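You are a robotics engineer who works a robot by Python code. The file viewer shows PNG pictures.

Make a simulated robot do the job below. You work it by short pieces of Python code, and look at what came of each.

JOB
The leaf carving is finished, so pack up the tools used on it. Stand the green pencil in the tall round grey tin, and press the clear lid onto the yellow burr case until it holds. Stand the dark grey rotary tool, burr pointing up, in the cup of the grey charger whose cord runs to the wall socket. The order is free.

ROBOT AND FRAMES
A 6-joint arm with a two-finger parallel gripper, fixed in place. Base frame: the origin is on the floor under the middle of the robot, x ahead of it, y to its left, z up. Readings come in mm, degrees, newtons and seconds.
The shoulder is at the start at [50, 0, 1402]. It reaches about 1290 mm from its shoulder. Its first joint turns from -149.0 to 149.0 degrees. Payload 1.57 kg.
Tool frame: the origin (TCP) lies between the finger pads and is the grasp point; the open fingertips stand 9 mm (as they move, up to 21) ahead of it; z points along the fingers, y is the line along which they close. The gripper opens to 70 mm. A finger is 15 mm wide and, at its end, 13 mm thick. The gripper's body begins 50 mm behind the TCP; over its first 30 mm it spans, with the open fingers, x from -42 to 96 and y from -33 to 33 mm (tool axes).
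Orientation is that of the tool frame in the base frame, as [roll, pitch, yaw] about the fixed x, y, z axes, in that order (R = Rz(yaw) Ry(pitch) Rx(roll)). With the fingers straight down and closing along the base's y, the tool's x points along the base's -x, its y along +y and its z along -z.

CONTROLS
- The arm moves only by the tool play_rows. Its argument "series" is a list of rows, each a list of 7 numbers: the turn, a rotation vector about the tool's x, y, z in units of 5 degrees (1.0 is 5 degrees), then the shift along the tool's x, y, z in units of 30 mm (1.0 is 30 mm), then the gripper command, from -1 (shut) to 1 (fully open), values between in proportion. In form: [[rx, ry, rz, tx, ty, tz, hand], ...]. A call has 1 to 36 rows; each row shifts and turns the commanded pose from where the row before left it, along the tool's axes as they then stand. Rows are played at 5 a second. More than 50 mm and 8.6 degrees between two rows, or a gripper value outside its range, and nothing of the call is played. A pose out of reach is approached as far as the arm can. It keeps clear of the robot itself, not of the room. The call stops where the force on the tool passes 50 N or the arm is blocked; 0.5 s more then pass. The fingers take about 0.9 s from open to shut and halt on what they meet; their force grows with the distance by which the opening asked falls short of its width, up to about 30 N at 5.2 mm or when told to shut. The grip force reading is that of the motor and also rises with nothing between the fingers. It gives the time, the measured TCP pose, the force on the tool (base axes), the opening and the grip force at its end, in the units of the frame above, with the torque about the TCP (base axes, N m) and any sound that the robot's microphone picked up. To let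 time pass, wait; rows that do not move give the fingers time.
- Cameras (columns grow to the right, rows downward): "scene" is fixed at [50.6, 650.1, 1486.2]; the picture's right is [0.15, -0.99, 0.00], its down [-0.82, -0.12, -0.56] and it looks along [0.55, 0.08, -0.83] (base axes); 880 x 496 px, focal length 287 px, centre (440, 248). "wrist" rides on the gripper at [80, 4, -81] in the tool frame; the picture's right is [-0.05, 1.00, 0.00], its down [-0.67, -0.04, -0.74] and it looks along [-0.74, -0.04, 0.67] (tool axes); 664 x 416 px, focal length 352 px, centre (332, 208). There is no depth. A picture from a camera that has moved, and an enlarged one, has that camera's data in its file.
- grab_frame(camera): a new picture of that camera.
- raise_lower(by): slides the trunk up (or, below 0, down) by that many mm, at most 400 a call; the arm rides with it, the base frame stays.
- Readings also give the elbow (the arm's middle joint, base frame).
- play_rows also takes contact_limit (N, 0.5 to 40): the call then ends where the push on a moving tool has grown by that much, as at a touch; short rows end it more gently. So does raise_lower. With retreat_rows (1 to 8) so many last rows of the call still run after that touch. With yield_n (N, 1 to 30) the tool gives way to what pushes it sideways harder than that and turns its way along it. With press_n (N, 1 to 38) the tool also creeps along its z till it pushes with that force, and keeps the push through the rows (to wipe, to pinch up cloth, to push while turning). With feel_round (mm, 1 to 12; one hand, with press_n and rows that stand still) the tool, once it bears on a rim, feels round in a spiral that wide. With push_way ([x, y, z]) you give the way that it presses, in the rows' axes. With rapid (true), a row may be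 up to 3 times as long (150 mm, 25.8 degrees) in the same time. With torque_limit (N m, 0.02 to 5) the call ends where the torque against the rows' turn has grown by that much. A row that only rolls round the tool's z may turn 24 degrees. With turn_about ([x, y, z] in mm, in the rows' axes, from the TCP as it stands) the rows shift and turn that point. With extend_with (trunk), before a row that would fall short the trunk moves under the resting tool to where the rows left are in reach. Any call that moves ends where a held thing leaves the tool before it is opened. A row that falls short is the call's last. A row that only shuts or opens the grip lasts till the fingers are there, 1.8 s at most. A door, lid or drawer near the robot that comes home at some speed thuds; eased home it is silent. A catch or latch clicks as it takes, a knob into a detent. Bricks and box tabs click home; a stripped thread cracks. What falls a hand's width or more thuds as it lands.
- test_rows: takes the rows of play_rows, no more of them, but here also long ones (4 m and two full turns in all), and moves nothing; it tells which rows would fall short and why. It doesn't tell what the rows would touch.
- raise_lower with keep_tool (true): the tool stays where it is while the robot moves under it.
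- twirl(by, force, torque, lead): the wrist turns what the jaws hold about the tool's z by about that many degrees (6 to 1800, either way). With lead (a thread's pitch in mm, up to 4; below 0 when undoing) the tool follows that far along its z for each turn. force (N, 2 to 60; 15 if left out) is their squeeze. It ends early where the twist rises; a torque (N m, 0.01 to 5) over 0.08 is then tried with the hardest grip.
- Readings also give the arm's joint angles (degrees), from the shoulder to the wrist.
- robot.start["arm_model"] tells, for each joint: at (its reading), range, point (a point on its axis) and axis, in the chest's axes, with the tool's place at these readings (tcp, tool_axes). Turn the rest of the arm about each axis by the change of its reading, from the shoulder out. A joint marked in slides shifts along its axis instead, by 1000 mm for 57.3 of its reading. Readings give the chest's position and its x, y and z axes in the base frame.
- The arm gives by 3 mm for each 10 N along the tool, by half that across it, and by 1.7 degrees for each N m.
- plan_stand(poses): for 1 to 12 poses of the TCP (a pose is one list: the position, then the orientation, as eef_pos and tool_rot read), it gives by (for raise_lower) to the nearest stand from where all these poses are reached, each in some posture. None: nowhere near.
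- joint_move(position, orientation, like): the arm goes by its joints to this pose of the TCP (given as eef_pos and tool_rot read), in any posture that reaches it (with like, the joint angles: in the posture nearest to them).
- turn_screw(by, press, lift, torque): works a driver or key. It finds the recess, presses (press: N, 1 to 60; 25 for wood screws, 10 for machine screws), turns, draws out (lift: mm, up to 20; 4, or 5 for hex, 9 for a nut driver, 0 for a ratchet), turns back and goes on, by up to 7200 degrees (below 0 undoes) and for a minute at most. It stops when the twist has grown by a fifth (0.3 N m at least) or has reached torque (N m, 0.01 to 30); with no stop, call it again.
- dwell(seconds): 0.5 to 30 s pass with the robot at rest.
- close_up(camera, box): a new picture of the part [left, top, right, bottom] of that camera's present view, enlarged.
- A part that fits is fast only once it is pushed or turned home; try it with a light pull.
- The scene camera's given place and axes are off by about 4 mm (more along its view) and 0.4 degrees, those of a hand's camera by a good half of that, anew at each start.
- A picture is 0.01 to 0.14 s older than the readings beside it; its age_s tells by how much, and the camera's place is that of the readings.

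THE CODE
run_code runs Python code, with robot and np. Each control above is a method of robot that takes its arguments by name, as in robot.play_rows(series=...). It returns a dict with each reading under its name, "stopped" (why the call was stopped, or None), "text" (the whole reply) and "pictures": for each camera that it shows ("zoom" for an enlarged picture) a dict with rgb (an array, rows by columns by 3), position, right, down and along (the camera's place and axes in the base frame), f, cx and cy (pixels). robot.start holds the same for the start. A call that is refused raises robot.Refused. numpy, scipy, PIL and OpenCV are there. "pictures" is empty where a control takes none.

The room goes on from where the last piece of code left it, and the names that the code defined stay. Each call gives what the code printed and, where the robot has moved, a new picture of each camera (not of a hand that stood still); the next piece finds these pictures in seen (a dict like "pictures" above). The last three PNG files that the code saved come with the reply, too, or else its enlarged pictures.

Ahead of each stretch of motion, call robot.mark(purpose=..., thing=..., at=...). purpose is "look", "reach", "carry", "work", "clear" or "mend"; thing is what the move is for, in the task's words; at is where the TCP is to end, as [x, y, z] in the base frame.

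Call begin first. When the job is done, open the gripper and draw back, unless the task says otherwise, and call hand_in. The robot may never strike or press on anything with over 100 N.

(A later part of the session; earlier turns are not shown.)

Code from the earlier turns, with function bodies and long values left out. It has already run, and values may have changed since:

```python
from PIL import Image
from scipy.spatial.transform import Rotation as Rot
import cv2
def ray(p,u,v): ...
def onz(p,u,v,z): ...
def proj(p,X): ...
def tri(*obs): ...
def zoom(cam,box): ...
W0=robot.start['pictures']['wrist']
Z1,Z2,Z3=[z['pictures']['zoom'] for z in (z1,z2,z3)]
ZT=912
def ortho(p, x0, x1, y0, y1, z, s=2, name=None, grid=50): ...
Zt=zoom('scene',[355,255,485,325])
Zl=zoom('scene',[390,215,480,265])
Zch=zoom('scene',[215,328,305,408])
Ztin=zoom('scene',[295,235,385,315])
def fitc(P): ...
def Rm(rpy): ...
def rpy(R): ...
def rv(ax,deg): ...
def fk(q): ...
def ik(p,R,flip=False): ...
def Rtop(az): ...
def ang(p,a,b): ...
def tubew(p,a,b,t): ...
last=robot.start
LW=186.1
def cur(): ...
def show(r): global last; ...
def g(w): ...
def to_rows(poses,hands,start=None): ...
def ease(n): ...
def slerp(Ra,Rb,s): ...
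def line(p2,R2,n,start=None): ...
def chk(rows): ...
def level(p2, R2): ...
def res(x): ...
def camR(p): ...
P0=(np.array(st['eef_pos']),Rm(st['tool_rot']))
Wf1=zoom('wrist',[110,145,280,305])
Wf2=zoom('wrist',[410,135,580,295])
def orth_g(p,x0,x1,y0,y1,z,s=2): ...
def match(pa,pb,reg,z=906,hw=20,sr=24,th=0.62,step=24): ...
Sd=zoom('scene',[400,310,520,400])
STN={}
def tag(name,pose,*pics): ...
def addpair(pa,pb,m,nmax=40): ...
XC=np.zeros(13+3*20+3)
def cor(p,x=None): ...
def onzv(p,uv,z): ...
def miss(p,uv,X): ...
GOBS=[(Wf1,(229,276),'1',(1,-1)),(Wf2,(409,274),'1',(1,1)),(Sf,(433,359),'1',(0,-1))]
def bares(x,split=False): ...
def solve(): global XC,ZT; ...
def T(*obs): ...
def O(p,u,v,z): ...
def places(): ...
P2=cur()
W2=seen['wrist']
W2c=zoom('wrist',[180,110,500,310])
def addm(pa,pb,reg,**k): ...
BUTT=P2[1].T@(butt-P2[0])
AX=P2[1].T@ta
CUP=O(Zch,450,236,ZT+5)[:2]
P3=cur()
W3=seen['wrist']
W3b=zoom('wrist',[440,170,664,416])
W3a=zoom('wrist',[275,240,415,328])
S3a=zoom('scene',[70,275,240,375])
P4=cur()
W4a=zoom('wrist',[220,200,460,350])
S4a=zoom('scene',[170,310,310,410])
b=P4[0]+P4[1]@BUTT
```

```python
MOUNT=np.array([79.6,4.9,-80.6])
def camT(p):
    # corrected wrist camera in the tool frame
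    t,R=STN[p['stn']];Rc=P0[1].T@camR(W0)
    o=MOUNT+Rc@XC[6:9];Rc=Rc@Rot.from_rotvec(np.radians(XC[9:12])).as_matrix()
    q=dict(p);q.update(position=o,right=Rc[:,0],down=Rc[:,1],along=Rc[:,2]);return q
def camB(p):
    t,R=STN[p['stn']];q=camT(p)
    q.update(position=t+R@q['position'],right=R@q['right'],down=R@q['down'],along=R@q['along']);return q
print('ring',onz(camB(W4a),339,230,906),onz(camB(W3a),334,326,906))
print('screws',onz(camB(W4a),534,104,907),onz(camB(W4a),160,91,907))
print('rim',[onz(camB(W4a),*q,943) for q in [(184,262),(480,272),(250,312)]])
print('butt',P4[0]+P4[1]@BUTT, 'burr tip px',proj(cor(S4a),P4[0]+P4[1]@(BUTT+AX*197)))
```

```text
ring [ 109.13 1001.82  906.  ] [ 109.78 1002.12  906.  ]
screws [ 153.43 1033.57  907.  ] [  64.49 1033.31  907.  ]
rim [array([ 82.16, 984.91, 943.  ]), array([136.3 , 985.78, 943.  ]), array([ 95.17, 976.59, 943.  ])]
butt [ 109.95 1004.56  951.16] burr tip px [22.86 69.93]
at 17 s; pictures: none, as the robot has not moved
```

```python
def nudge(d,hand,n=1,**k):
    p,R=cur();return show(robot.play_rows(series=[[0,0,0]+[float(v) for v in R.T@np.array(d,float)/30/n]+[hand]]*n,**k))
nudge([-0.5,-2,0],-1)
show(robot.raise_lower(by=-52,contact_limit=4))
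P5=cur();print('butt',P5[0]+P5[1]@BUTT)
```

```text
clock: 18.1
eef_pos: [110.4, 999.9, 1023.3]
tool_rot: [179.2, -74.8, 94.8]
ft_force: [0.2, 0.1, -2.3]
torque: [-0.03, 0.02, 0.03]
gripper_width: 42.8
grasp_force: 28.9
joint angles: [-84.9, 0.0, 10.0, 9.7, 30.3, -17.7, 148.3]
elbow: [113.6, 723.1, 1072.3]
joints allow a turn about the tool's z of: [20.0, -320.0]
trunk travel left (down, up): [-567.0, 403.0]
chest position: [-0.5, 0.6, 1073.4]
chest axes: [[1.0, 0.0, 0.0], [0.0, 1.0, -0.0004], [0.0, 0.0004, 1.0]]
clock: 21.2
eef_pos: [109.3, 998.6, 985.1]
tool_rot: [179.2, -74.7, 94.8]
ft_force: [0.3, 0.4, -2.5]
torque: [-0.02, 0.0, 0.07]
gripper_width: 42.8
grasp_force: 29.4
joint angles: [-84.9, 0.0, 10.0, 9.6, 30.2, -17.7, 148.3]
elbow: [113.5, 722.3, 1033.2]
trunk travel left (down, up): [-528.0, 442.0]
chest position: [-0.7, -0.8, 1033.4]
chest axes: [[1.0, 0.0, 0.0001], [0.0, 1.0, -0.0001], [-0.0001, 0.0001, 1.0]]
stopped: the force on the tool changed by as much as was asked; the commanded pose is now the measured one
butt [ 109.36 1001.44  911.95]
at 21 s; pictures: scene, wrist
```

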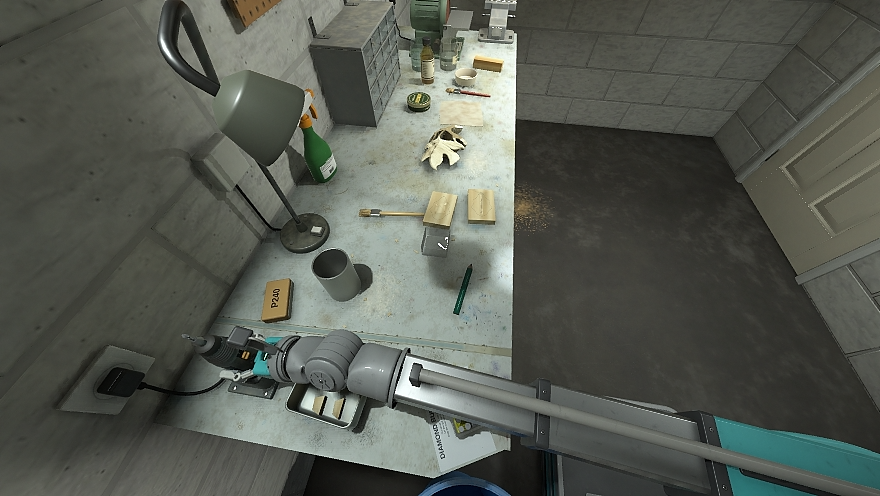

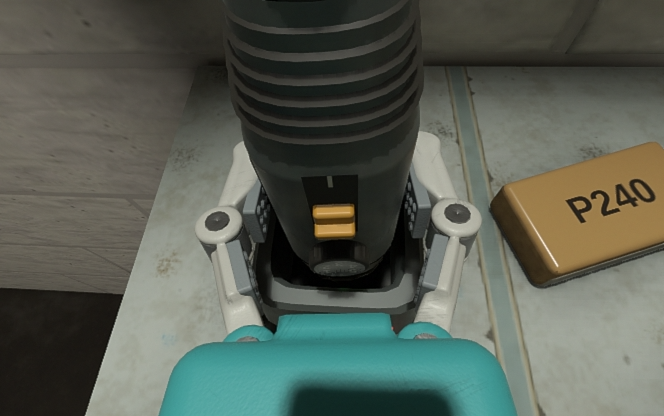

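```python
show(robot.dwell(seconds=0.5))
W5a=zoom('wrist',[220,200,460,350]);S5a=zoom('scene',[170,320,310,410]);tag('5',P5,W5a)
print('rim',[onz(camB(W5a),*q,943) for q in [(330,256)]])
```

```text
clock: 21.7
eef_pos: [109.3, 998.9, 985.0]
tool_rot: [179.2, -74.8, 94.8]
ft_force: [-0.4, 0.2, -3.1]
mean force: [-0.08, -0.34, -3.27]
torque: [-0.02, -0.01, -0.03]
gripper_width: 42.8
grasp_force: 29.4
joint angles: [-84.9, 0.0, 10.0, 9.6, 30.3, -17.7, 148.3]
elbow: [113.5, 722.3, 1033.2]
trunk travel left (down, up): [-528.0, 442.0]
chest position: [-0.6, -0.6, 1033.4]
chest axes: [[1.0, 0.0, 0.0], [0.0, 1.0, -0.0004], [0.0, 0.0004, 1.0]]
rim [array([110.14, 975.19, 943.  ])]
at 22 s; pictures: scene, wrist, 072_zoom.png, 073_zoom.png
```

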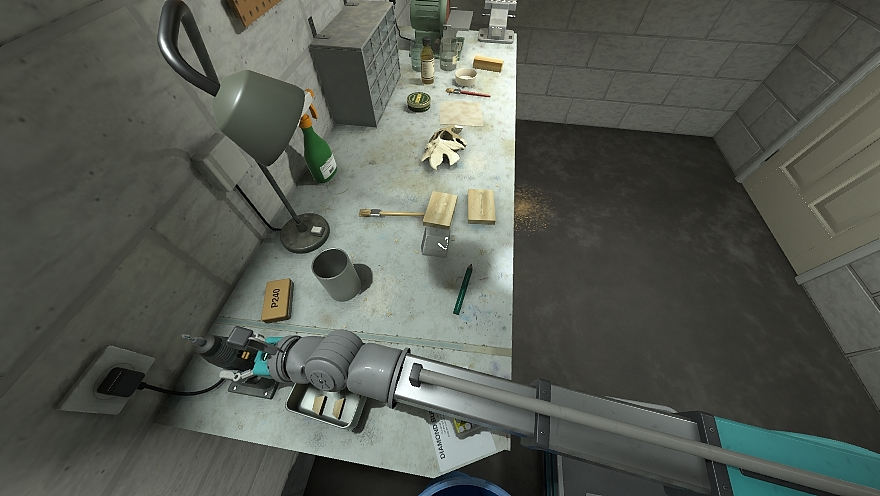

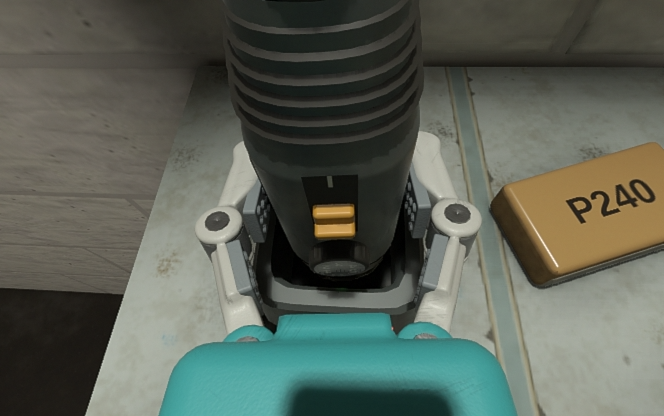

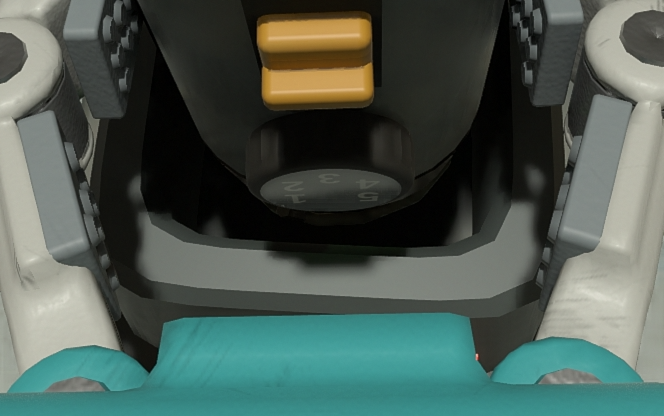

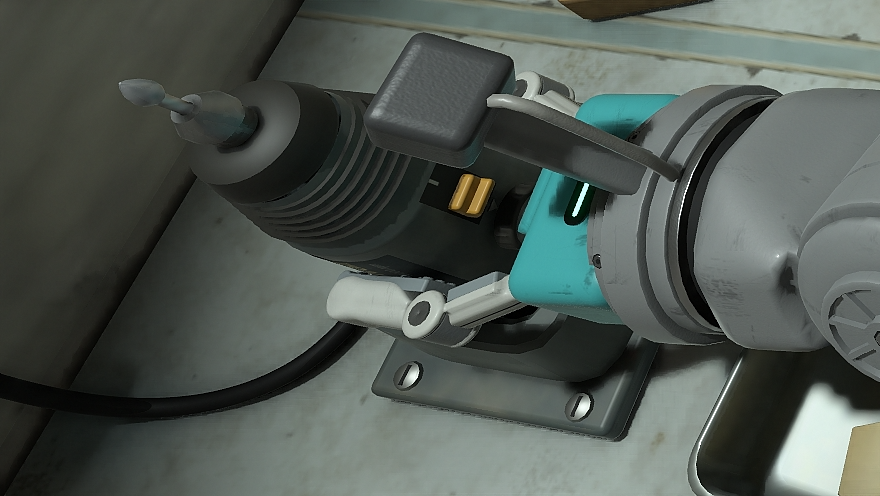

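```python
p,R=cur()
back=p+60*np.array([np.cos(np.radians(274)),np.sin(np.radians(274)),0])
robot.mark(purpose='clear',thing='dark grey rotary tool',at=[float(v) for v in back])
rows=[[0,0,0,0,0,0,g(52)],[0,0,0,0,0,0,1]]+to_rows(line(back,R,6),1)
show(robot.play_rows(series=rows))
P6=cur();W6=robot.grab_frame(camera='wrist')['pictures']['wrist'];tag('6',P6,W6)
S6a=zoom('scene',[170,315,320,410])
```

```text
clock: 24.5
eef_pos: [116.3, 939.3, 984.2]
tool_rot: [179.2, -74.5, 94.6]
ft_force: [0.3, -0.6, 0.1]
torque: [-0.04, -0.01, 0.01]
gripper_width: 70.1
grasp_force: 0.1
joint angles: [-84.1, 0.0, 8.3, 8.0, 32.0, -18.2, 146.5]
elbow: [121.6, 659.4, 1032.8]
joints allow a turn about the tool's z of: [20.0, -320.0]
trunk travel left (down, up): [-528.0, 442.0]
chest position: [-0.7, -0.9, 1033.4]
chest axes: [[1.0, 0.0, 0.0001], [0.0, 1.0, 0.0], [-0.0001, 0.0, 1.0]]
at 24 s; pictures: scene, wrist, 077_zoom.png
```

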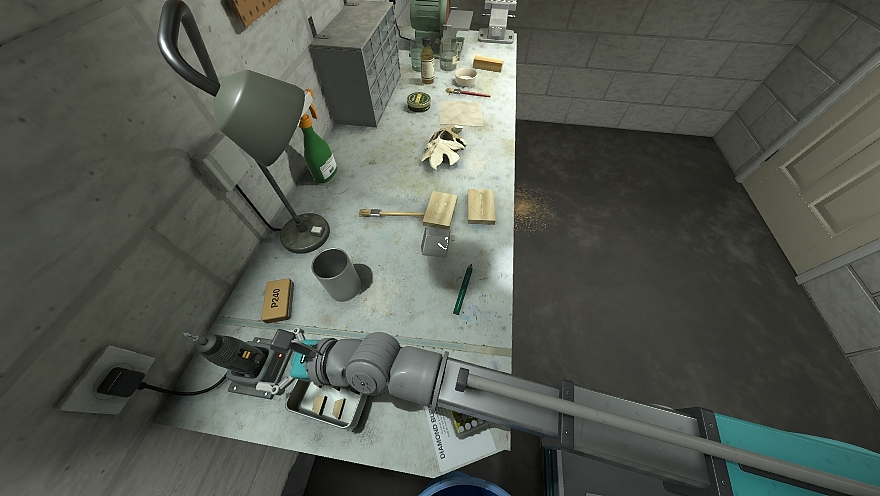

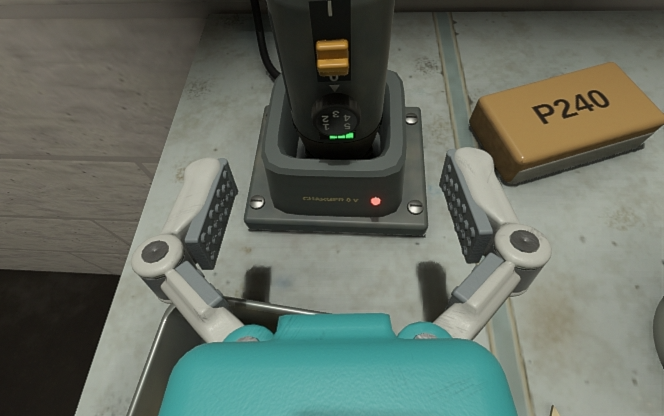

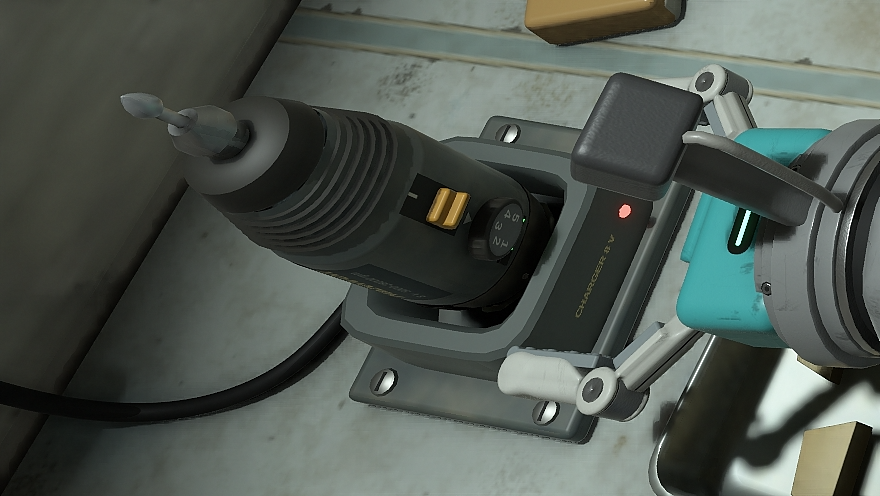

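```python
W6a=zoom('wrist',[400,0,664,200]);W6b=zoom('wrist',[400,170,664,416]);tag('6',P6,W6,W6a,W6b)
Sg=zoom('scene',[215,255,345,350])
addm(Sg,W6a,(160,330,940,1140));addm(Sg,W6b,(160,330,820,1010));addm(Sg,W3b,(160,420,880,1140))
GOBS+=[(S6a,(708,78),'6',(1,1)),(S6a,(594,390),'6',(1,-1))]
solve()
Sp=zoom('scene',[425,255,505,322])
print('pencil before',[proj(cor(Sp),O(Zt,*q,ZT+4)) for q in [(788,70),(759,98),(797,106),(664,403),(709,415)]])
def ony(p,u,v,y):
    o,d=ray(camT(p),u,v);return o+d*(y-o[1])/d[1]
def pairpt(a,b,w):
    # two points mirrored in y, w apart
    (oa,da),(ob,db)=ray(camT(a[0]),*a[1:]),ray(camT(b[0]),*b[1:])
    t=np.linalg.lstsq(np.c_[-da,db],np.array([0,w,0.]),rcond=None)[0];return oa+da*t[0],ob+db*t[1]
print('pivot70',pairpt((Wf1,229,276),(Wf2,409,274),90.4),'pivot43',pairpt((W2c,77,231),(W2c,576,214),90.4-26.8))
print('pad back far',pairpt((Wf1,383,322),(Wf2,256,331),70.6),'pad tip far',pairpt((Wf1,445,122),(Wf2,188,130),70.6),'pad tip near',pairpt((Wf1,413,37),(Wf2,208,39),70.6))
```

```text
21 [-0.46 -1.43  0.  ] [0.22 0.12 0.  ]
28 [-0.23 -0.31  0.  ] [0.13 0.16 0.  ]
56 [-2.33 -1.28  0.  ] [0.45 0.95 0.  ]
scene [-1.03  1.28 -4.23 -0.37 -0.05 -0.41] wrist [-1.43  0.12  0.25  0.01 -0.27 -0.15] ZT 899.4 +- 0.7 pivot [  7.92  46.05 -28.51] stn [-0.7   0.26  0.78  0.23 -0.64  0.   -0.74 -0.14 -0.   -0.79 -0.11 -0.33
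  0.    0.    0.   -0.   -0.   -0.    0.86  0.67  0.08]
rms [0.18, 0.16, 0.19, 0.23, 0.23, 0.17, 0.33, 0.41, 0.09, 0.1, 0.07, 0.49, 0.4, 0.77, 0.24, 0.61, 0.58, 1.07, 0.49, 0.99, 0.23, 0.33]
pencil before [array([487.44,  64.39]), array([455.73,  95.01]), array([497.28, 103.76]), array([351.83, 428.57]), array([401.04, 441.69])]
pivot70 (array([  9.13, -44.98, -30.02]), array([  9.17,  45.42, -29.95])) pivot43 (array([  8.57, -31.64, -20.33]), array([  8.66,  31.96, -20.23]))
pad back far (array([ -5.  , -35.04, -26.63]), array([ -4.99,  35.56, -26.62])) pad tip far (array([ -7.91, -35.1 ,   6.94]), array([-7.96, 35.5 ,  6.89])) pad tip near (array([  7.17, -35.27,   6.97]), array([ 7.28, 35.33,  7.05]))
at 24 s; pictures: 080_zoom.png, 081_zoom.png, 082_zoom.png
```

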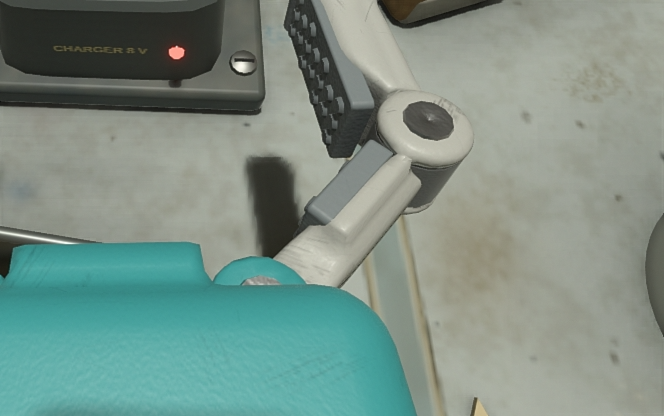

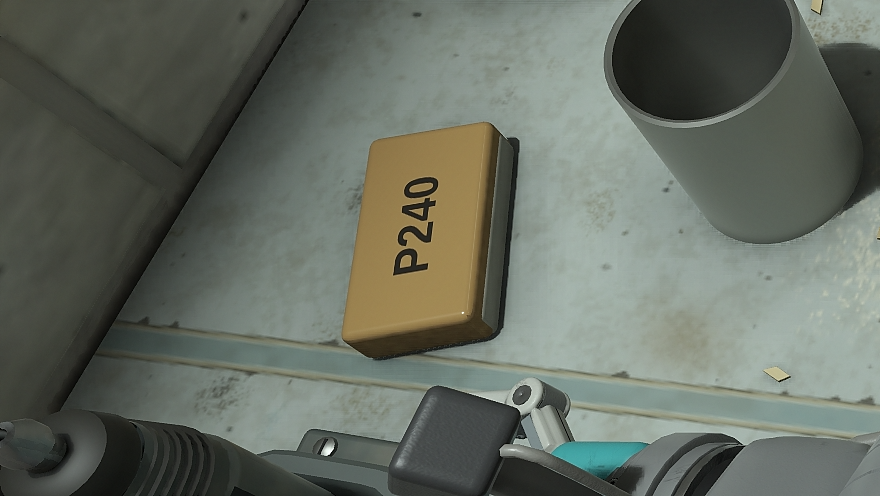

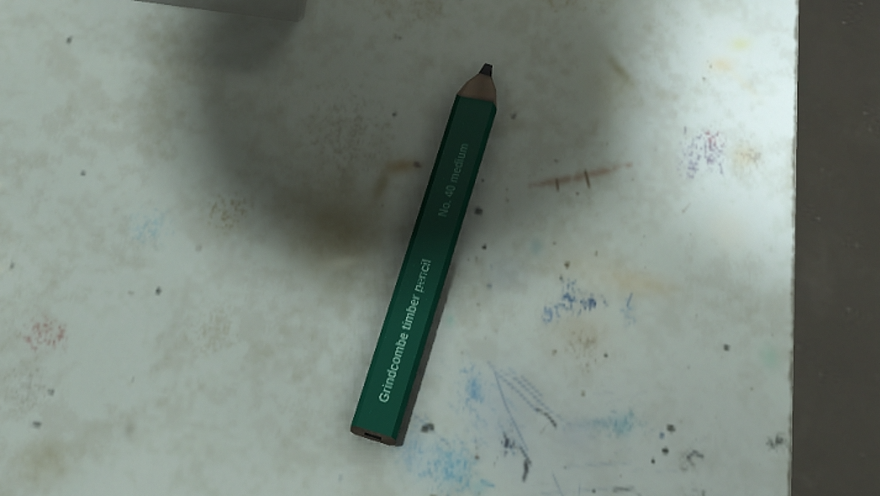

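```python
ptip=O(Sp,487.5,64.5,903.7);pb=O(Sp,374,437,903.7);pd=(ptip-pb);PL=np.linalg.norm(pd);pd/=PL
paz=np.degrees(np.arctan2(-pd[1],-pd[0]));print(ptip,pb,PL,paz)
GP=pb+10*pd;Rpen=Rtop(paz)
robot.mark(purpose='reach',thing='green pencil',at=[float(GP[0]),float(GP[1]),922.5])
show(robot.raise_lower(by=120))
path=line(level(GP,Rpen),Rpen,20)
for p,R in path[::3]: print(p,ik(p,R)[3:])
hands=[g(70-42*s) for s in np.clip((np.arange(20)-5)/8,0,1)]
rows=to_rows(path,hands);chk(rows)
t=robot.test_rows(series=rows)['text'];print(t)
if t.startswith('every'): show(robot.play_rows(series=rows))
```

```text
[400.17 628.02 903.7 ] [271.46 648.73 903.7 ] 130.3672167724749 170.85761410741952
clock: 26.4
eef_pos: [114.1, 939.8, 1103.3]
tool_rot: [179.3, -74.7, 94.8]
ft_force: [-0.5, -0.4, 0.7]
torque: [0.0, -0.01, -0.03]
gripper_width: 70.1
grasp_force: 0.0
joint angles: [-84.2, 0.0, 8.3, 8.0, 32.1, -18.2, 146.4]
elbow: [117.1, 660.3, 1149.6]
trunk travel left (down, up): [-648.0, 322.0]
chest position: [1.4, -0.0, 1152.2]
chest axes: [[1.0, 0.0, 0.0001], [0.0, 1.0, 0.0], [-0.0001, 0.0, 1.0]]
[ 114.09  938.5  1101.88] [ 32.38 -18.75 145.63]
[ 115.38  919.23 1082.58] [ 34.67 -27.14 136.84]
[ 125.42  875.54 1047.23] [ 32.99 -42.36 125.55]
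[ 153.31  810.44 1008.48] [ 26.7  -59.96 113.26]
[199.07 738.51 980.33] [ 17.17 -75.41  99.96]
[248.37 679.82 968.25] [  6.98 -85.5   87.53]
[278.95 649.36 966.31] [  0.51 -89.73  80.05]
max step 7.6842542978055075 30.259984987533123 20
every row is in reach
clock: 30.8
eef_pos: [281.7, 647.1, 966.4]
tool_rot: [-179.9, 0.0, 170.8]
ft_force: [-0.4, 0.0, -0.6]
torque: [0.0, -0.02, -0.01]
gripper_width: 28.4
grasp_force: 0.1
joint angles: [-70.2, 0.0, 6.1, 5.8, 0.0, -90.0, 79.4]
elbow: [250.6, 551.2, 1152.9]
joints allow a turn about the tool's z of: [90.0, -250.0]
trunk travel left (down, up): [-648.0, 322.0]
chest position: [1.5, 0.1, 1152.3]
chest axes: [[1.0, 0.0, 0.0], [0.0, 1.0, -0.0001], [0.0, 0.0001, 1.0]]
at 31 s; pictures: scene, wrist
```

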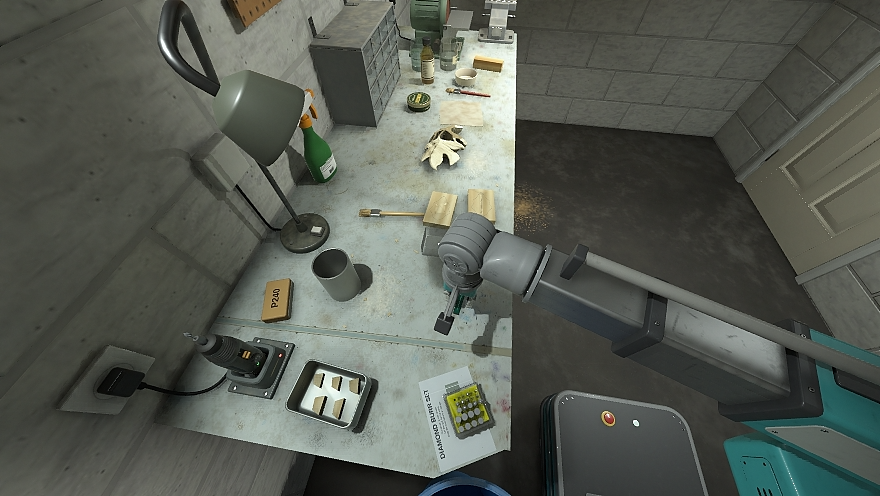

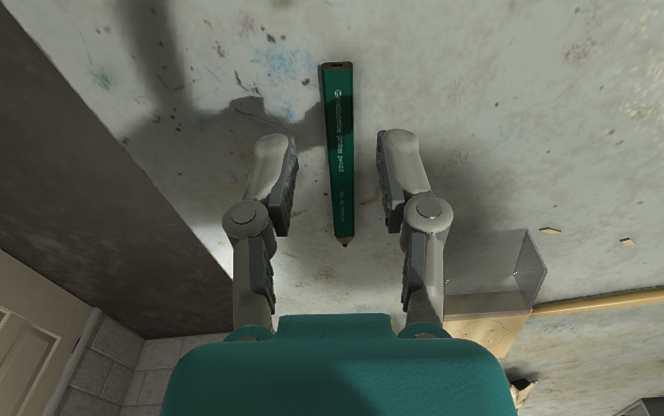

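```python
P7=cur();W7=seen['wrist']
W7c=zoom('wrist',[420,0,664,200]);W7d=zoom('wrist',[60,0,330,170])
W7a=zoom('wrist',[210,110,470,260]);W7b=zoom('wrist',[290,45,390,105]);W7l=zoom('wrist',[420,215,590,330])
tag('7',P7,W7,W7a,W7b,W7c,W7d,W7l)
addm(Z1,W7c,(220,400,690,850));addm(Sp,W7d,(220,330,520,650))
solve()
print('butt',T((Sp,374,437),(W7b,303,140)))
print('cam in tool',P7[1].T@(W7['position']-P7[0]))
```

```text
26 [-0.79  0.35  0.  ] [0.17 0.08 0.  ]
6 [-1.79  0.32  0.  ] [0.2 0.1 0. ]
scene [-1.43  0.89 -4.17 -0.39 -0.02 -0.45] wrist [-1.28  0.12  0.08 -0.01 -0.27 -0.16] ZT 899.6 +- 0.7 pivot [  8.17  45.95 -28.8 ] stn [-0.48  0.32  0.66  0.35 -0.77  0.03 -0.64 -0.32  0.02 -0.9  -0.14 -0.51
  0.    0.    0.   -0.   -0.   -0.    0.81  0.68 -0.04 -0.9   0.1   0.2 ]
rms [0.2, 0.18, 0.18, 0.21, 0.21, 0.16, 0.34, 0.42, 0.09, 0.1, 0.06, 0.3, 1.02, 0.68, 0.47, 0.81, 0.3, 0.59, 0.58, 1.15, 0.44, 0.99, 0.25, 0.36]
butt (array([271.47, 648.72, 904.32]), [0.0, 0.0])
cam in tool [ 78.78   4.02 -80.41]
at 31 s; pictures: 089_zoom.png, 090_zoom.png, 091_zoom.png
```

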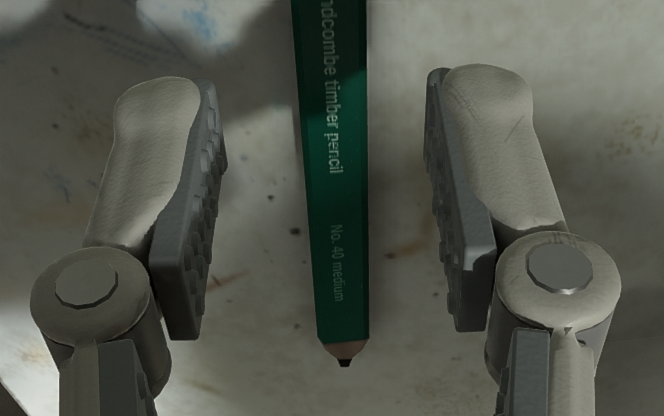

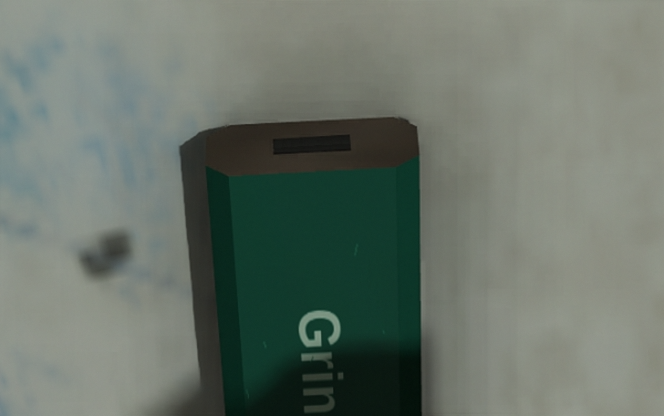

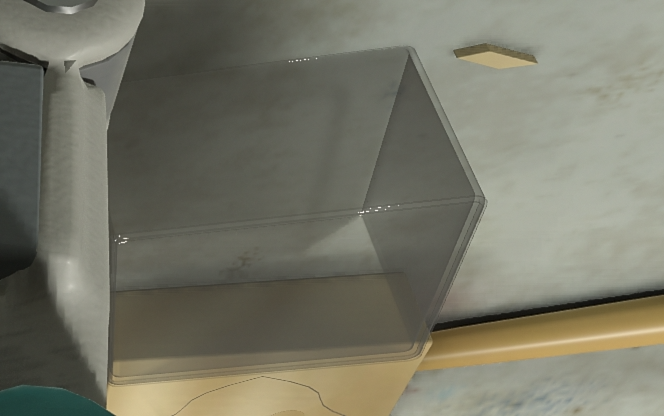

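```python
print('butt',T((Sp,374,437),(W7b,312,144)),onz(camB(W7b),312,144,903.8))
print('pivot28',pairpt((W7a,87,282),(W7a,560,266),90.4-41.2))
print('pivot70',pairpt((Wf1,229,276),(Wf2,409,274),90.4))
print('pad tip near',pairpt((W7a,214,83),(W7a,429,71),29.4))
def onplane(p,u,v,p0,n):
    o,d=ray(p,u,v);return o+d*((np.array(p0)-o)@n)/(d@n)
b0=T((Sp,374,437),(W7b,312,144))[0]
print([onplane(cor(W7b),*q,b0,pd) for q in [(230,126),(205,137),(206,166),(230,177),(397,168),(419,155),(417,126)]])
print('lid',T((Zl,302,319),(W7l,487,199)),T((Zl,309,392),(W7l,413,45)),T((Zl,347,120),(W7l,421,358)))
```

```text
butt (array([272.08, 648.92, 903.33]), [0.3, 0.3]) [272.62 649.58 903.8 ]
pivot28 (array([  9.48, -24.22, -18.95]), array([  9.52,  24.98, -18.9 ]))
pivot70 (array([  9.23, -44.82, -30.15]), array([  9.28,  45.58, -30.08]))
pad tip near (array([  5.29, -14.42,  20.36]), array([ 5.6 , 14.97, 20.59]))
[array([271.28, 643.94, 900.66]), array([271.03, 642.38, 901.99]), array([271.05, 642.55, 905.88]), array([271.3 , 644.07, 907.47]), array([272.95, 654.32, 907.4 ]), array([273.17, 655.73, 905.86]), array([273.18, 655.74, 901.98])]
lid (array([408.89, 749.85, 932.88]), [0.1, 0.1]) (array([409.25, 749.82, 899.82]), [0.0, 0.0]) (array([469.27, 750.27, 933.11]), [0.3, 0.3])
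at 31 s; pictures: none, as the robot has not moved
```

```python
show(robot.raise_lower(by=-44.3))
if last['stopped'] is None and abs(last['ft_force'][2])<4:
    show(robot.play_rows(series=[[0,0,0,0,0,0,-1]]))
P8=cur();W8a=zoom('wrist',[240,100,440,230]);tag('8',P8,W8a)
print('cam in tool',P8[1].T@(W8a['position']-P8[0]))
```

```text
clock: 31.7
eef_pos: [282.9, 648.1, 921.3]
tool_rot: [-179.9, 0.0, 170.8]
ft_force: [-0.4, 0.4, -0.4]
torque: [-0.02, 0.03, 0.01]
gripper_width: 28.4
grasp_force: 0.0
joint angles: [-70.3, 0.0, 6.1, 5.8, 0.0, -89.9, 79.5]
elbow: [250.4, 552.5, 1108.3]
trunk travel left (down, up): [-603.0, 367.0]
chest position: [0.3, 0.7, 1107.9]
chest axes: [[1.0, 0.0, 0.0], [0.0, 1.0, -0.0003], [0.0, 0.0003, 1.0]]
clock: 32.7
eef_pos: [283.0, 646.3, 922.5]
tool_rot: [-180.0, 0.0, 170.8]
ft_force: [0.2, -0.1, 0.6]
mean force: [0.38, 0.08, 0.18]
torque: [0.03, 0.06, 0.01]
gripper_width: 13.4
grasp_force: 30.0
joint angles: [-70.2, 0.0, 6.1, 5.8, 0.1, -89.9, 79.5]
elbow: [247.6, 554.5, 1105.9]
joints allow a turn about the tool's z of: [90.0, -250.0]
trunk travel left (down, up): [-603.0, 367.0]
chest position: [-0.3, -0.7, 1108.5]
chest axes: [[1.0, 0.0, 0.0], [0.0, 1.0, 0.0], [0.0, 0.0, 1.0]]
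cam in tool [ 79.91   4.89 -79.7 ]
at 33 s; pictures: scene, wrist, 094_zoom.png
```

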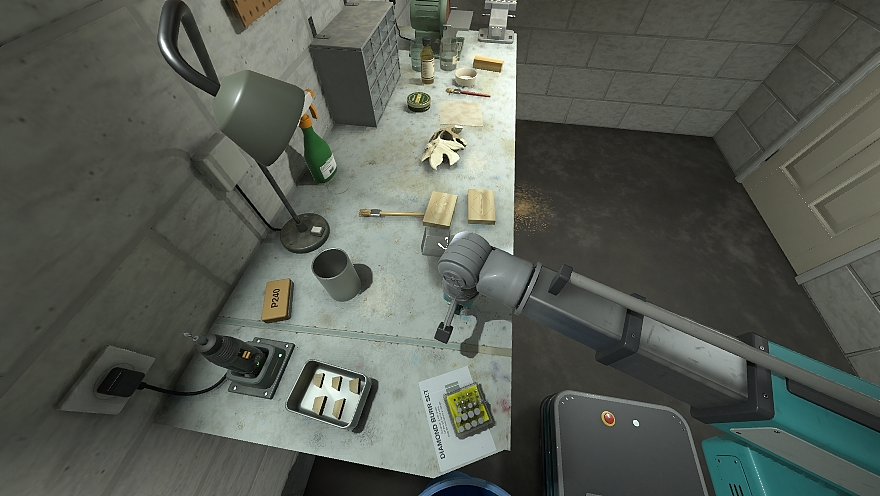

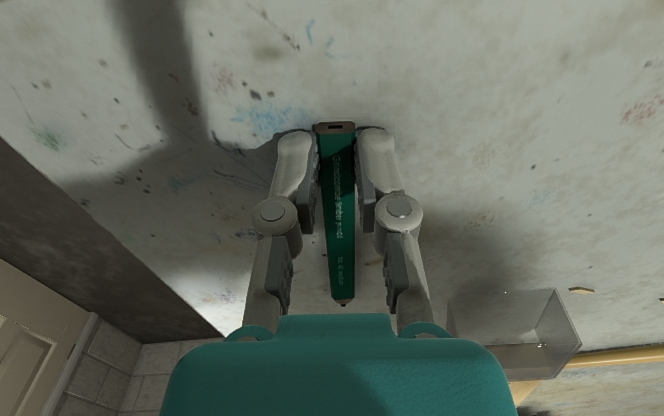

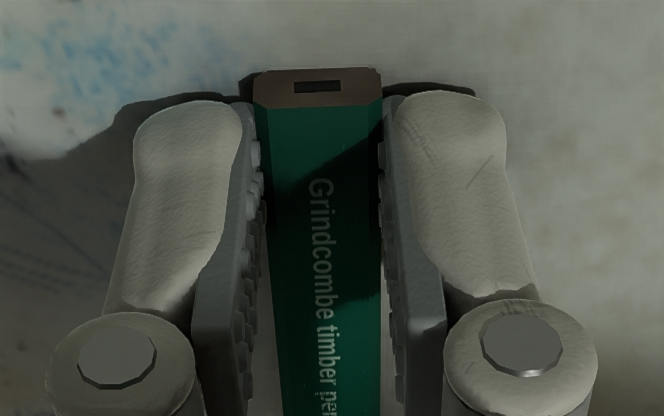

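```python
places()
TIN=np.array(fitc([O(Ztin,*q,ZT) for q in [(395,396),(420,409),(457,413),(500,404),(540,379),(564,340),(570,305)]])[0])
bt=onz(camT(W8a),318,87,18.3);print('butt in hand',bt)
TIP=np.array([bt[0]-130,0,18.3])
YAW=105;fw=np.array([np.cos(np.radians(YAW)),np.sin(np.radians(YAW))])
def Rpit(up): return Rtop(YAW)@rv([0,1,0],90+up)
def tippose(d,up,wz):
    R=Rpit(up);xy=TIN+fw*d-(R@TIP)[:2];return np.r_[xy,wz+LW*R[2,2]],R
start=(P8[0]+[0,0,52],P8[1]);wz=start[0][2]+LW
pe,Re=tippose(-100,18,wz)
path=line(pe,Re,24,start)
for p,R in path[::2]+path[-1:]: print(p,ik(p,R)[[1,3,4,5]],'tip',p+R@TIP,'cam',p+R@[90,0,-90])
chk(to_rows(path,-1,start))
```

```text
tool [array([244.75, 843.83, 922.09]), array([255.31, 805.69, 922.09]), array([300.39, 655.21, 922.09])]
tin bottom (array([297.74, 904.63]), 35.8)
100 (array([301.04, 907.71]), 36.3)
105 (array([298.45, 905.09]), 35.9)
110 (array([295.86, 902.47]), 35.6)
ring [ 110.65 1004.27  904.59] screws [ 110.84 1004.19  905.59]
40 [ 85.01 980.13 939.59] [ 138.28 1033.38  939.59] [ 111.65 1006.76  939.59]
44 [ 84.74 977.74 943.59] [ 137.62 1030.6   943.59] [ 111.18 1004.17  943.59]
pencil [array([400.57, 628.1 , 903.59]), array([387.8 , 636.98, 903.59]), array([386.67, 623.68, 903.59]), array([273.29, 655.37, 903.59]), array([271.57, 640.92, 903.59])]
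butt in hand [ 9.7   0.47 18.3 ]
[282.14 647.23 974.51] [686.9    0.53 -89.78  79.55] tip [400.67 627.66 955.21] cam [ 194.02  661.36 1065.26]
[275.87 654.34 975.16] [686.     4.45 -88.13  80.79] tip [392.52 632.46 948.33] cam [ 193.29  666.32 1071.27]
[265.37 667.86 978.98] [684.43  11.57 -84.97  82.77] tip [377.37 642.92 938.49] cam [ 193.43  674.83 1083.75]
[253.65 686.7  989.4 ] [682.46  21.14 -80.5   84.85] tip [357.03 660.03 931.03] cam [ 196.82  684.86 1103.28]
[ 244.46  708.65 1009.05] [680.36  32.54 -75.02  86.4 ] tip [334.57 683.62 931.21] cam [ 205.89  693.77 1129.43]
[ 241.48  730.45 1038.37] [678.33  45.3  -69.02  86.96] tip [314.11 711.66 942.58] cam [ 222.2   698.89 1160.16]
[ 247.11  748.51 1075.11] [676.56  58.98 -63.07  86.23] tip [299.71 740.57 965.67] cam [ 245.66  698.25 1192.04]
[ 261.49  760.14 1114.83] [675.14  73.09 -57.72  84.2 ] tip [293.91 766.36 997.71] cam [ 274.24  691.45 1221.22]
[ 282.21  764.6  1152.38] [674.1   86.85 -53.41  81.16] tip [ 296.7   786.07 1033.49] cam [ 304.45  679.85 1244.7 ]
[ 304.93  763.28 1183.42] [673.43  99.17 -50.34  77.73] tip [ 305.42  798.72 1067.02] cam [ 332.18  666.25 1261.15]
[ 324.52  759.2  1205.26] [673.05 108.7  -48.46  74.72] tip [ 315.66  805.28 1092.99] cam [ 353.58  654.12 1270.94]
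[ 336.15  755.83 1216.63] [672.88 114.06 -47.59  72.92] tip [ 322.62  807.77 1107.42] cam [ 365.5   646.79 1275.35]
[ 337.75  755.32 1218.11] [672.86 114.79 -47.48  72.67] tip [ 323.62  808.04 1109.36] cam [ 367.1   645.78 1275.89]
max step 7.536020947819301 22.082049645793482 24
at 33 s; pictures: none, as the robot has not moved
```

```python
robot.mark(purpose='carry',thing='green pencil',at=[295,915,1024])
W8=seen['wrist']
show(robot.raise_lower(by=52))
w=robot.grab_frame(camera='wrist')['pictures']['wrist']
a=cv2.cvtColor(W8['rgb'],cv2.COLOR_RGB2GRAY)[150:225,328:348];b=cv2.cvtColor(w['rgb'],cv2.COLOR_RGB2GRAY)[135:240,323:353]
c=cv2.matchTemplate(b,a,cv2.TM_CCOEFF_NORMED);sh=np.array(np.unravel_index(c.argmax(),c.shape))-[15,5];print('shift in hand',sh,c.max())
if last['stopped'] is None and last['gripper_width']>12.5:
    rows=to_rows(line(level(pe,Re),Re,24),-1);chk(rows)
    t=robot.test_rows(series=rows)['text'];print(t)
    if t.startswith('every'): show(robot.play_rows(series=rows))
```

```text
clock: 33.9
eef_pos: [281.4, 646.6, 973.0]
tool_rot: [-180.0, 0.0, 170.8]
ft_force: [-1.1, 0.8, -0.3]
torque: [-0.02, -0.01, 0.02]
gripper_width: 13.4
grasp_force: 0.0
joint angles: [-70.3, 0.0, 6.1, 5.8, 0.0, -89.9, 79.5]
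elbow: [246.9, 555.7, 1159.3]
trunk travel left (down, up): [-655.0, 315.0]
chest position: [-0.1, -0.9, 1159.8]
chest axes: [[1.0, 0.0, 0.0], [0.0, 1.0, -0.0001], [0.0, 0.0001, 1.0]]
shift in hand [15  5] 0.26575223
max step 7.536020947819301 22.11371036632408 24
every row is in reach
clock: 34.8
eef_pos: [280.7, 648.5, 974.0]
tool_rot: [179.6, -0.7, 170.7]
ft_force: [0.2, -0.4, 0.3]
torque: [0.0, -0.02, 0.01]
gripper_width: 0.3
grasp_force: 22.8
joint angles: [-70.2, 0.0, 6.1, 5.8, 0.7, -89.7, 79.4]
elbow: [248.5, 549.7, 1161.4]
joints allow a turn about the tool's z of: [90.0, -250.0]
trunk travel left (down, up): [-655.0, 315.0]
chest position: [-0.1, -0.9, 1159.7]
chest axes: [[1.0, 0.0, 0.0], [0.0, 1.0, -0.0001], [0.0, 0.0001, 1.0]]
stopped in row 1: the held thing left the tool; the commanded pose is now the measured one
at 35 s; pictures: scene, wrist
```

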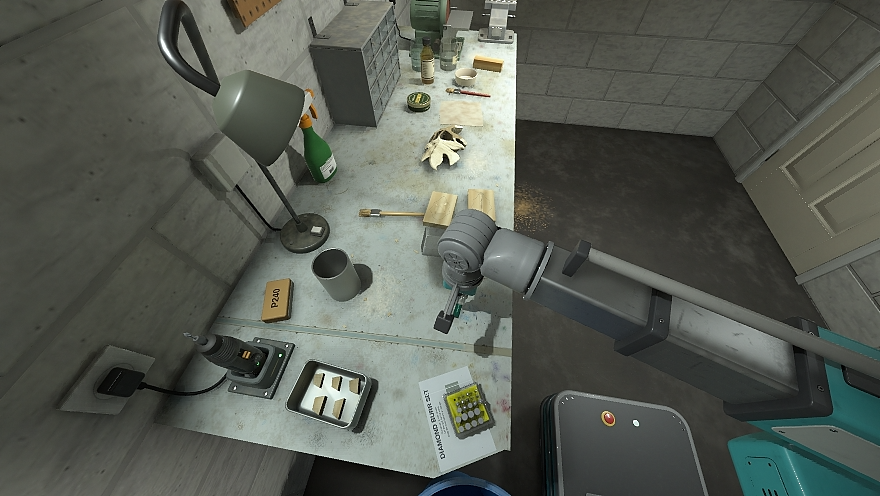

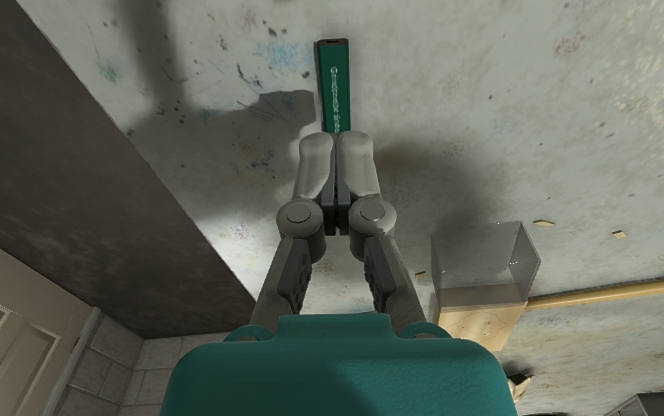

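```python
Image.fromarray(w['rgb'][20:330,200:480]).resize((840,930),Image.BICUBIC).save('a.png')
P9=cur();W9=seen['wrist'];W9a=zoom('wrist',[240,25,440,150]);tag('9',P9,W9,W9a)
Image.fromarray(W9a['rgb']).save('b.png')
S9=zoom('scene',[420,270,500,340]);Image.fromarray(S9['rgb']).save('c.png')
print(w['age_s'])
```

```text
0.126
at 35 s; pictures: a.png, b.png, c.png
```

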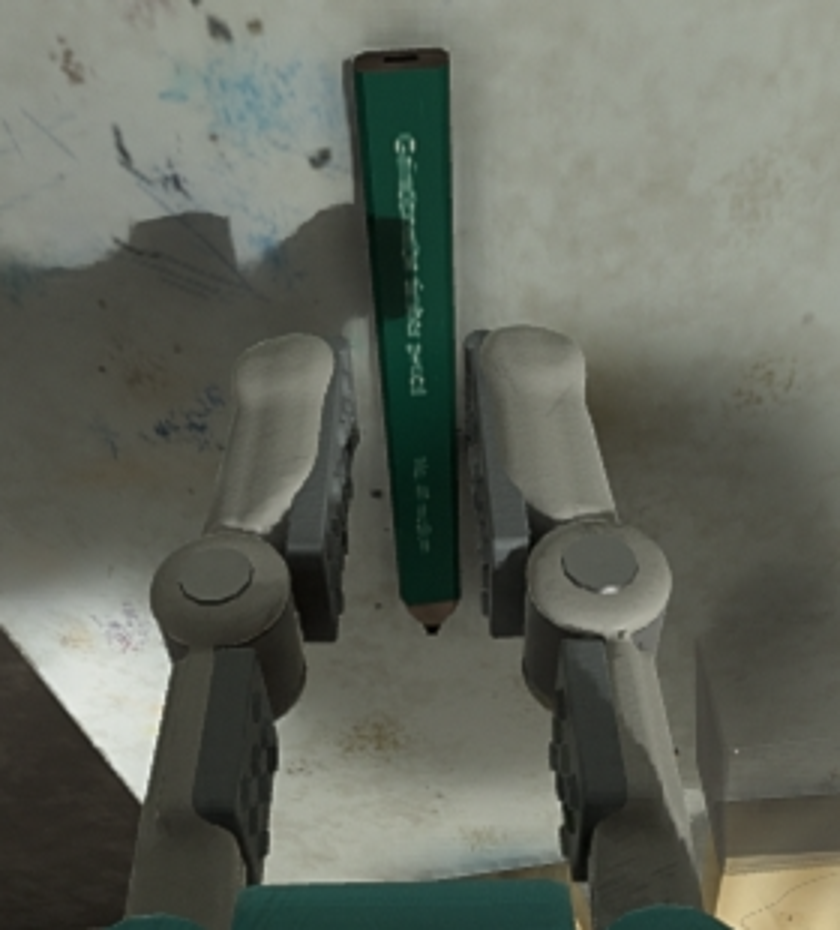

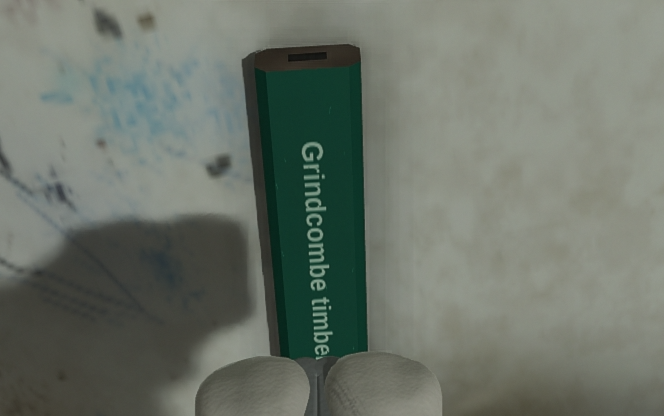

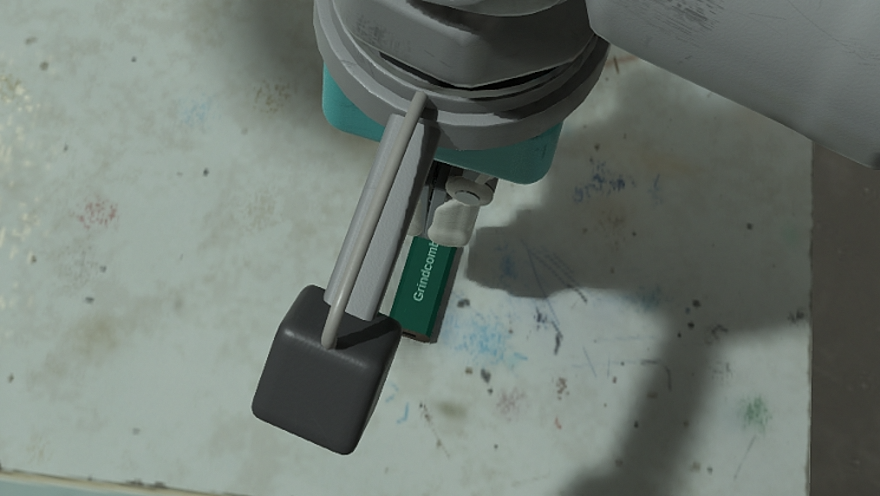

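```python
tag('8',P8,W8)
W9c=zoom('wrist',[400,0,664,200]);W9d=zoom('wrist',[40,0,310,170]);W9f=zoom('wrist',[255,120,420,250]);tag('9',P9,W9c,W9d,W9f)
addm(Z1,W8,(200,420,670,850));addm(Sd,W8,(190,290,520,700))
addm(Z1,W9c,(220,400,690,850));addm(Z1,W9d,(220,330,520,650))
solve()
for s_,p in (('7',W7),('8',W8),('9',W9)):
    q=cor(p);t,R=STN[s_];print(s_,'cam',q['position'],'TCP by picture',q['position']-R@camT(p)['position'],'read',t)
print('butt8',O(W8a,318,87,903.3),'butt9',O(W9a,308,57,903.3))
print('pivot13',pairpt((W8a,117,354),(W8a,521,341),90.4-56.2))
Image.fromarray(np.clip(W8a['rgb'][40:260,90:540].astype(float)*1.8,0,255).astype(np.uint8)).resize((1350,660),Image.BICUBIC).save('a.png')
Image.fromarray(W9f['rgb']).save('b.png')
```

```text
42 [-0.56  0.26  0.  ] [0.11 0.14 0.  ]
9 [-0.93 -0.35  0.  ] [0.06 0.02 0.  ]
33 [0.19 0.54 0.  ] [0.13 0.12 0.  ]
15 [0.33 0.36 0.  ] [0.1  0.14 0.  ]
scene [-1.35  0.99 -4.   -0.38 -0.03 -0.44] wrist [-1.21  0.1  -0.04 -0.01 -0.26 -0.16] ZT 899.6 +- 0.7 pivot [  8.27  45.92 -28.86] stn [-0.36  0.19  0.62  0.31 -0.88 -0.02 -0.65 -0.41  0.   -0.9  -0.1  -0.55
 -0.    0.   -0.    0.    0.   -0.    0.84  0.74 -0.14 -0.72  0.06  0.13
 -0.91 -0.07  0.3   0.37  0.37  0.03]
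rms [0.19, 0.16, 0.19, 0.22, 0.22, 0.16, 0.34, 0.42, 0.09, 0.1, 0.06, 0.31, 1.08, 0.19, 0.28, 0.19, 0.27, 0.72, 0.48, 0.81, 0.39, 0.52, 0.56, 1.11, 0.41, 0.97, 0.25, 0.4]
7 cam [ 203.66  662.66 1047.03] TCP by picture [281.65 646.15 966.34] read [281.7 647.1 966.4]
8 cam [ 203.77  662.64 1002.6 ] TCP by picture [281.78 646.26 921.9 ] read [283.  646.3 922.5]
9 cam [ 204.46  662.08 1055.32] TCP by picture [281.55 646.29 973.63] read [280.7 648.5 974. ]
butt8 [272.08 648.37 903.3 ] butt9 [265.07 649.26 903.3 ]
pivot13 (array([  8.64, -16.72, -17.3 ]), array([  8.62,  17.48, -17.31]))
at 35 s; pictures: a.png, b.png
```

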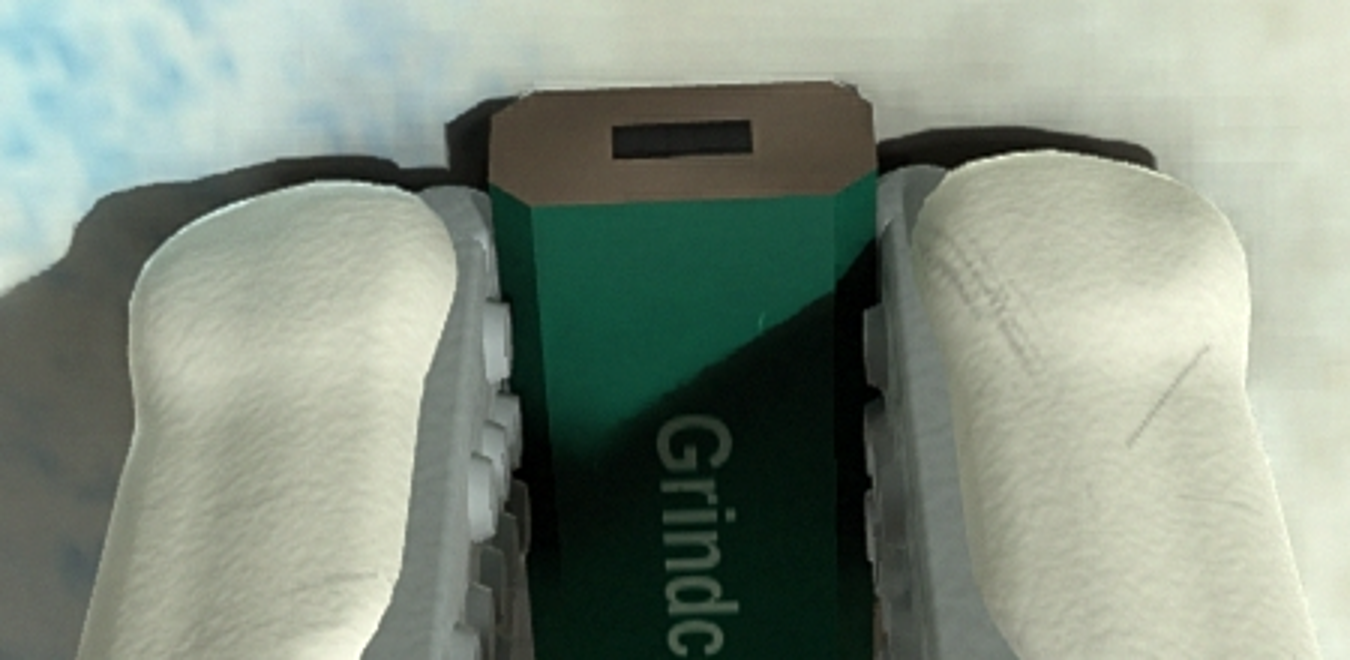

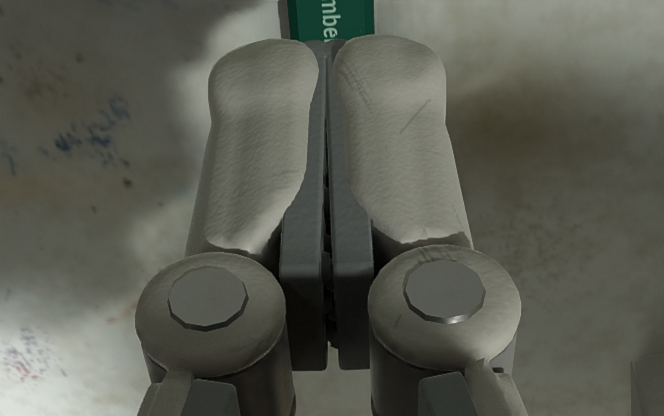

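```python
def up(p,box,k=6): return cv2.resize(p['rgb'][box[1]:box[3],box[0]:box[2]],None,fx=k,fy=k,interpolation=cv2.INTER_CUBIC)
box=(245,115,430,240)
Image.fromarray(np.vstack([up(W8,box,5),up(w,box,5)])).save('a.png')
def shift(pa,pb,box):
    a=cv2.cvtColor(up(pa,box,8),cv2.COLOR_RGB2GRAY).astype(np.float32);b=cv2.cvtColor(up(pb,(box[0]-4,box[1]-4,box[2]+4,box[3]+4),8),cv2.COLOR_RGB2GRAY).astype(np.float32)
    e=lambda i:np.hypot(cv2.Sobel(cv2.GaussianBlur(i,(0,0),4),cv2.CV_32F,1,0),cv2.Sobel(cv2.GaussianBlur(i,(0,0),4),cv2.CV_32F,0,1))
    c=cv2.matchTemplate(e(b),e(a),cv2.TM_CCOEFF_NORMED);return (np.array(np.unravel_index(c.argmax(),c.shape))[::-1]-32)/8,round(float(c.max()),2)
for nm,bx in (('pivL',(256,198,290,226)),('pivR',(386,194,420,222)),('tipL',(272,126,305,165)),('tipR',(365,124,402,165))): print(nm,shift(W8,w,bx))
```

```text
pivL (array([-0.75,  0.  ]), 0.92)
pivR (array([0.75, 0.  ]), 0.93)
tipL (array([0.5 , 2.88]), 0.32)
tipR (array([0.88, 2.5 ]), 0.38)
at 35 s; pictures: a.png
```

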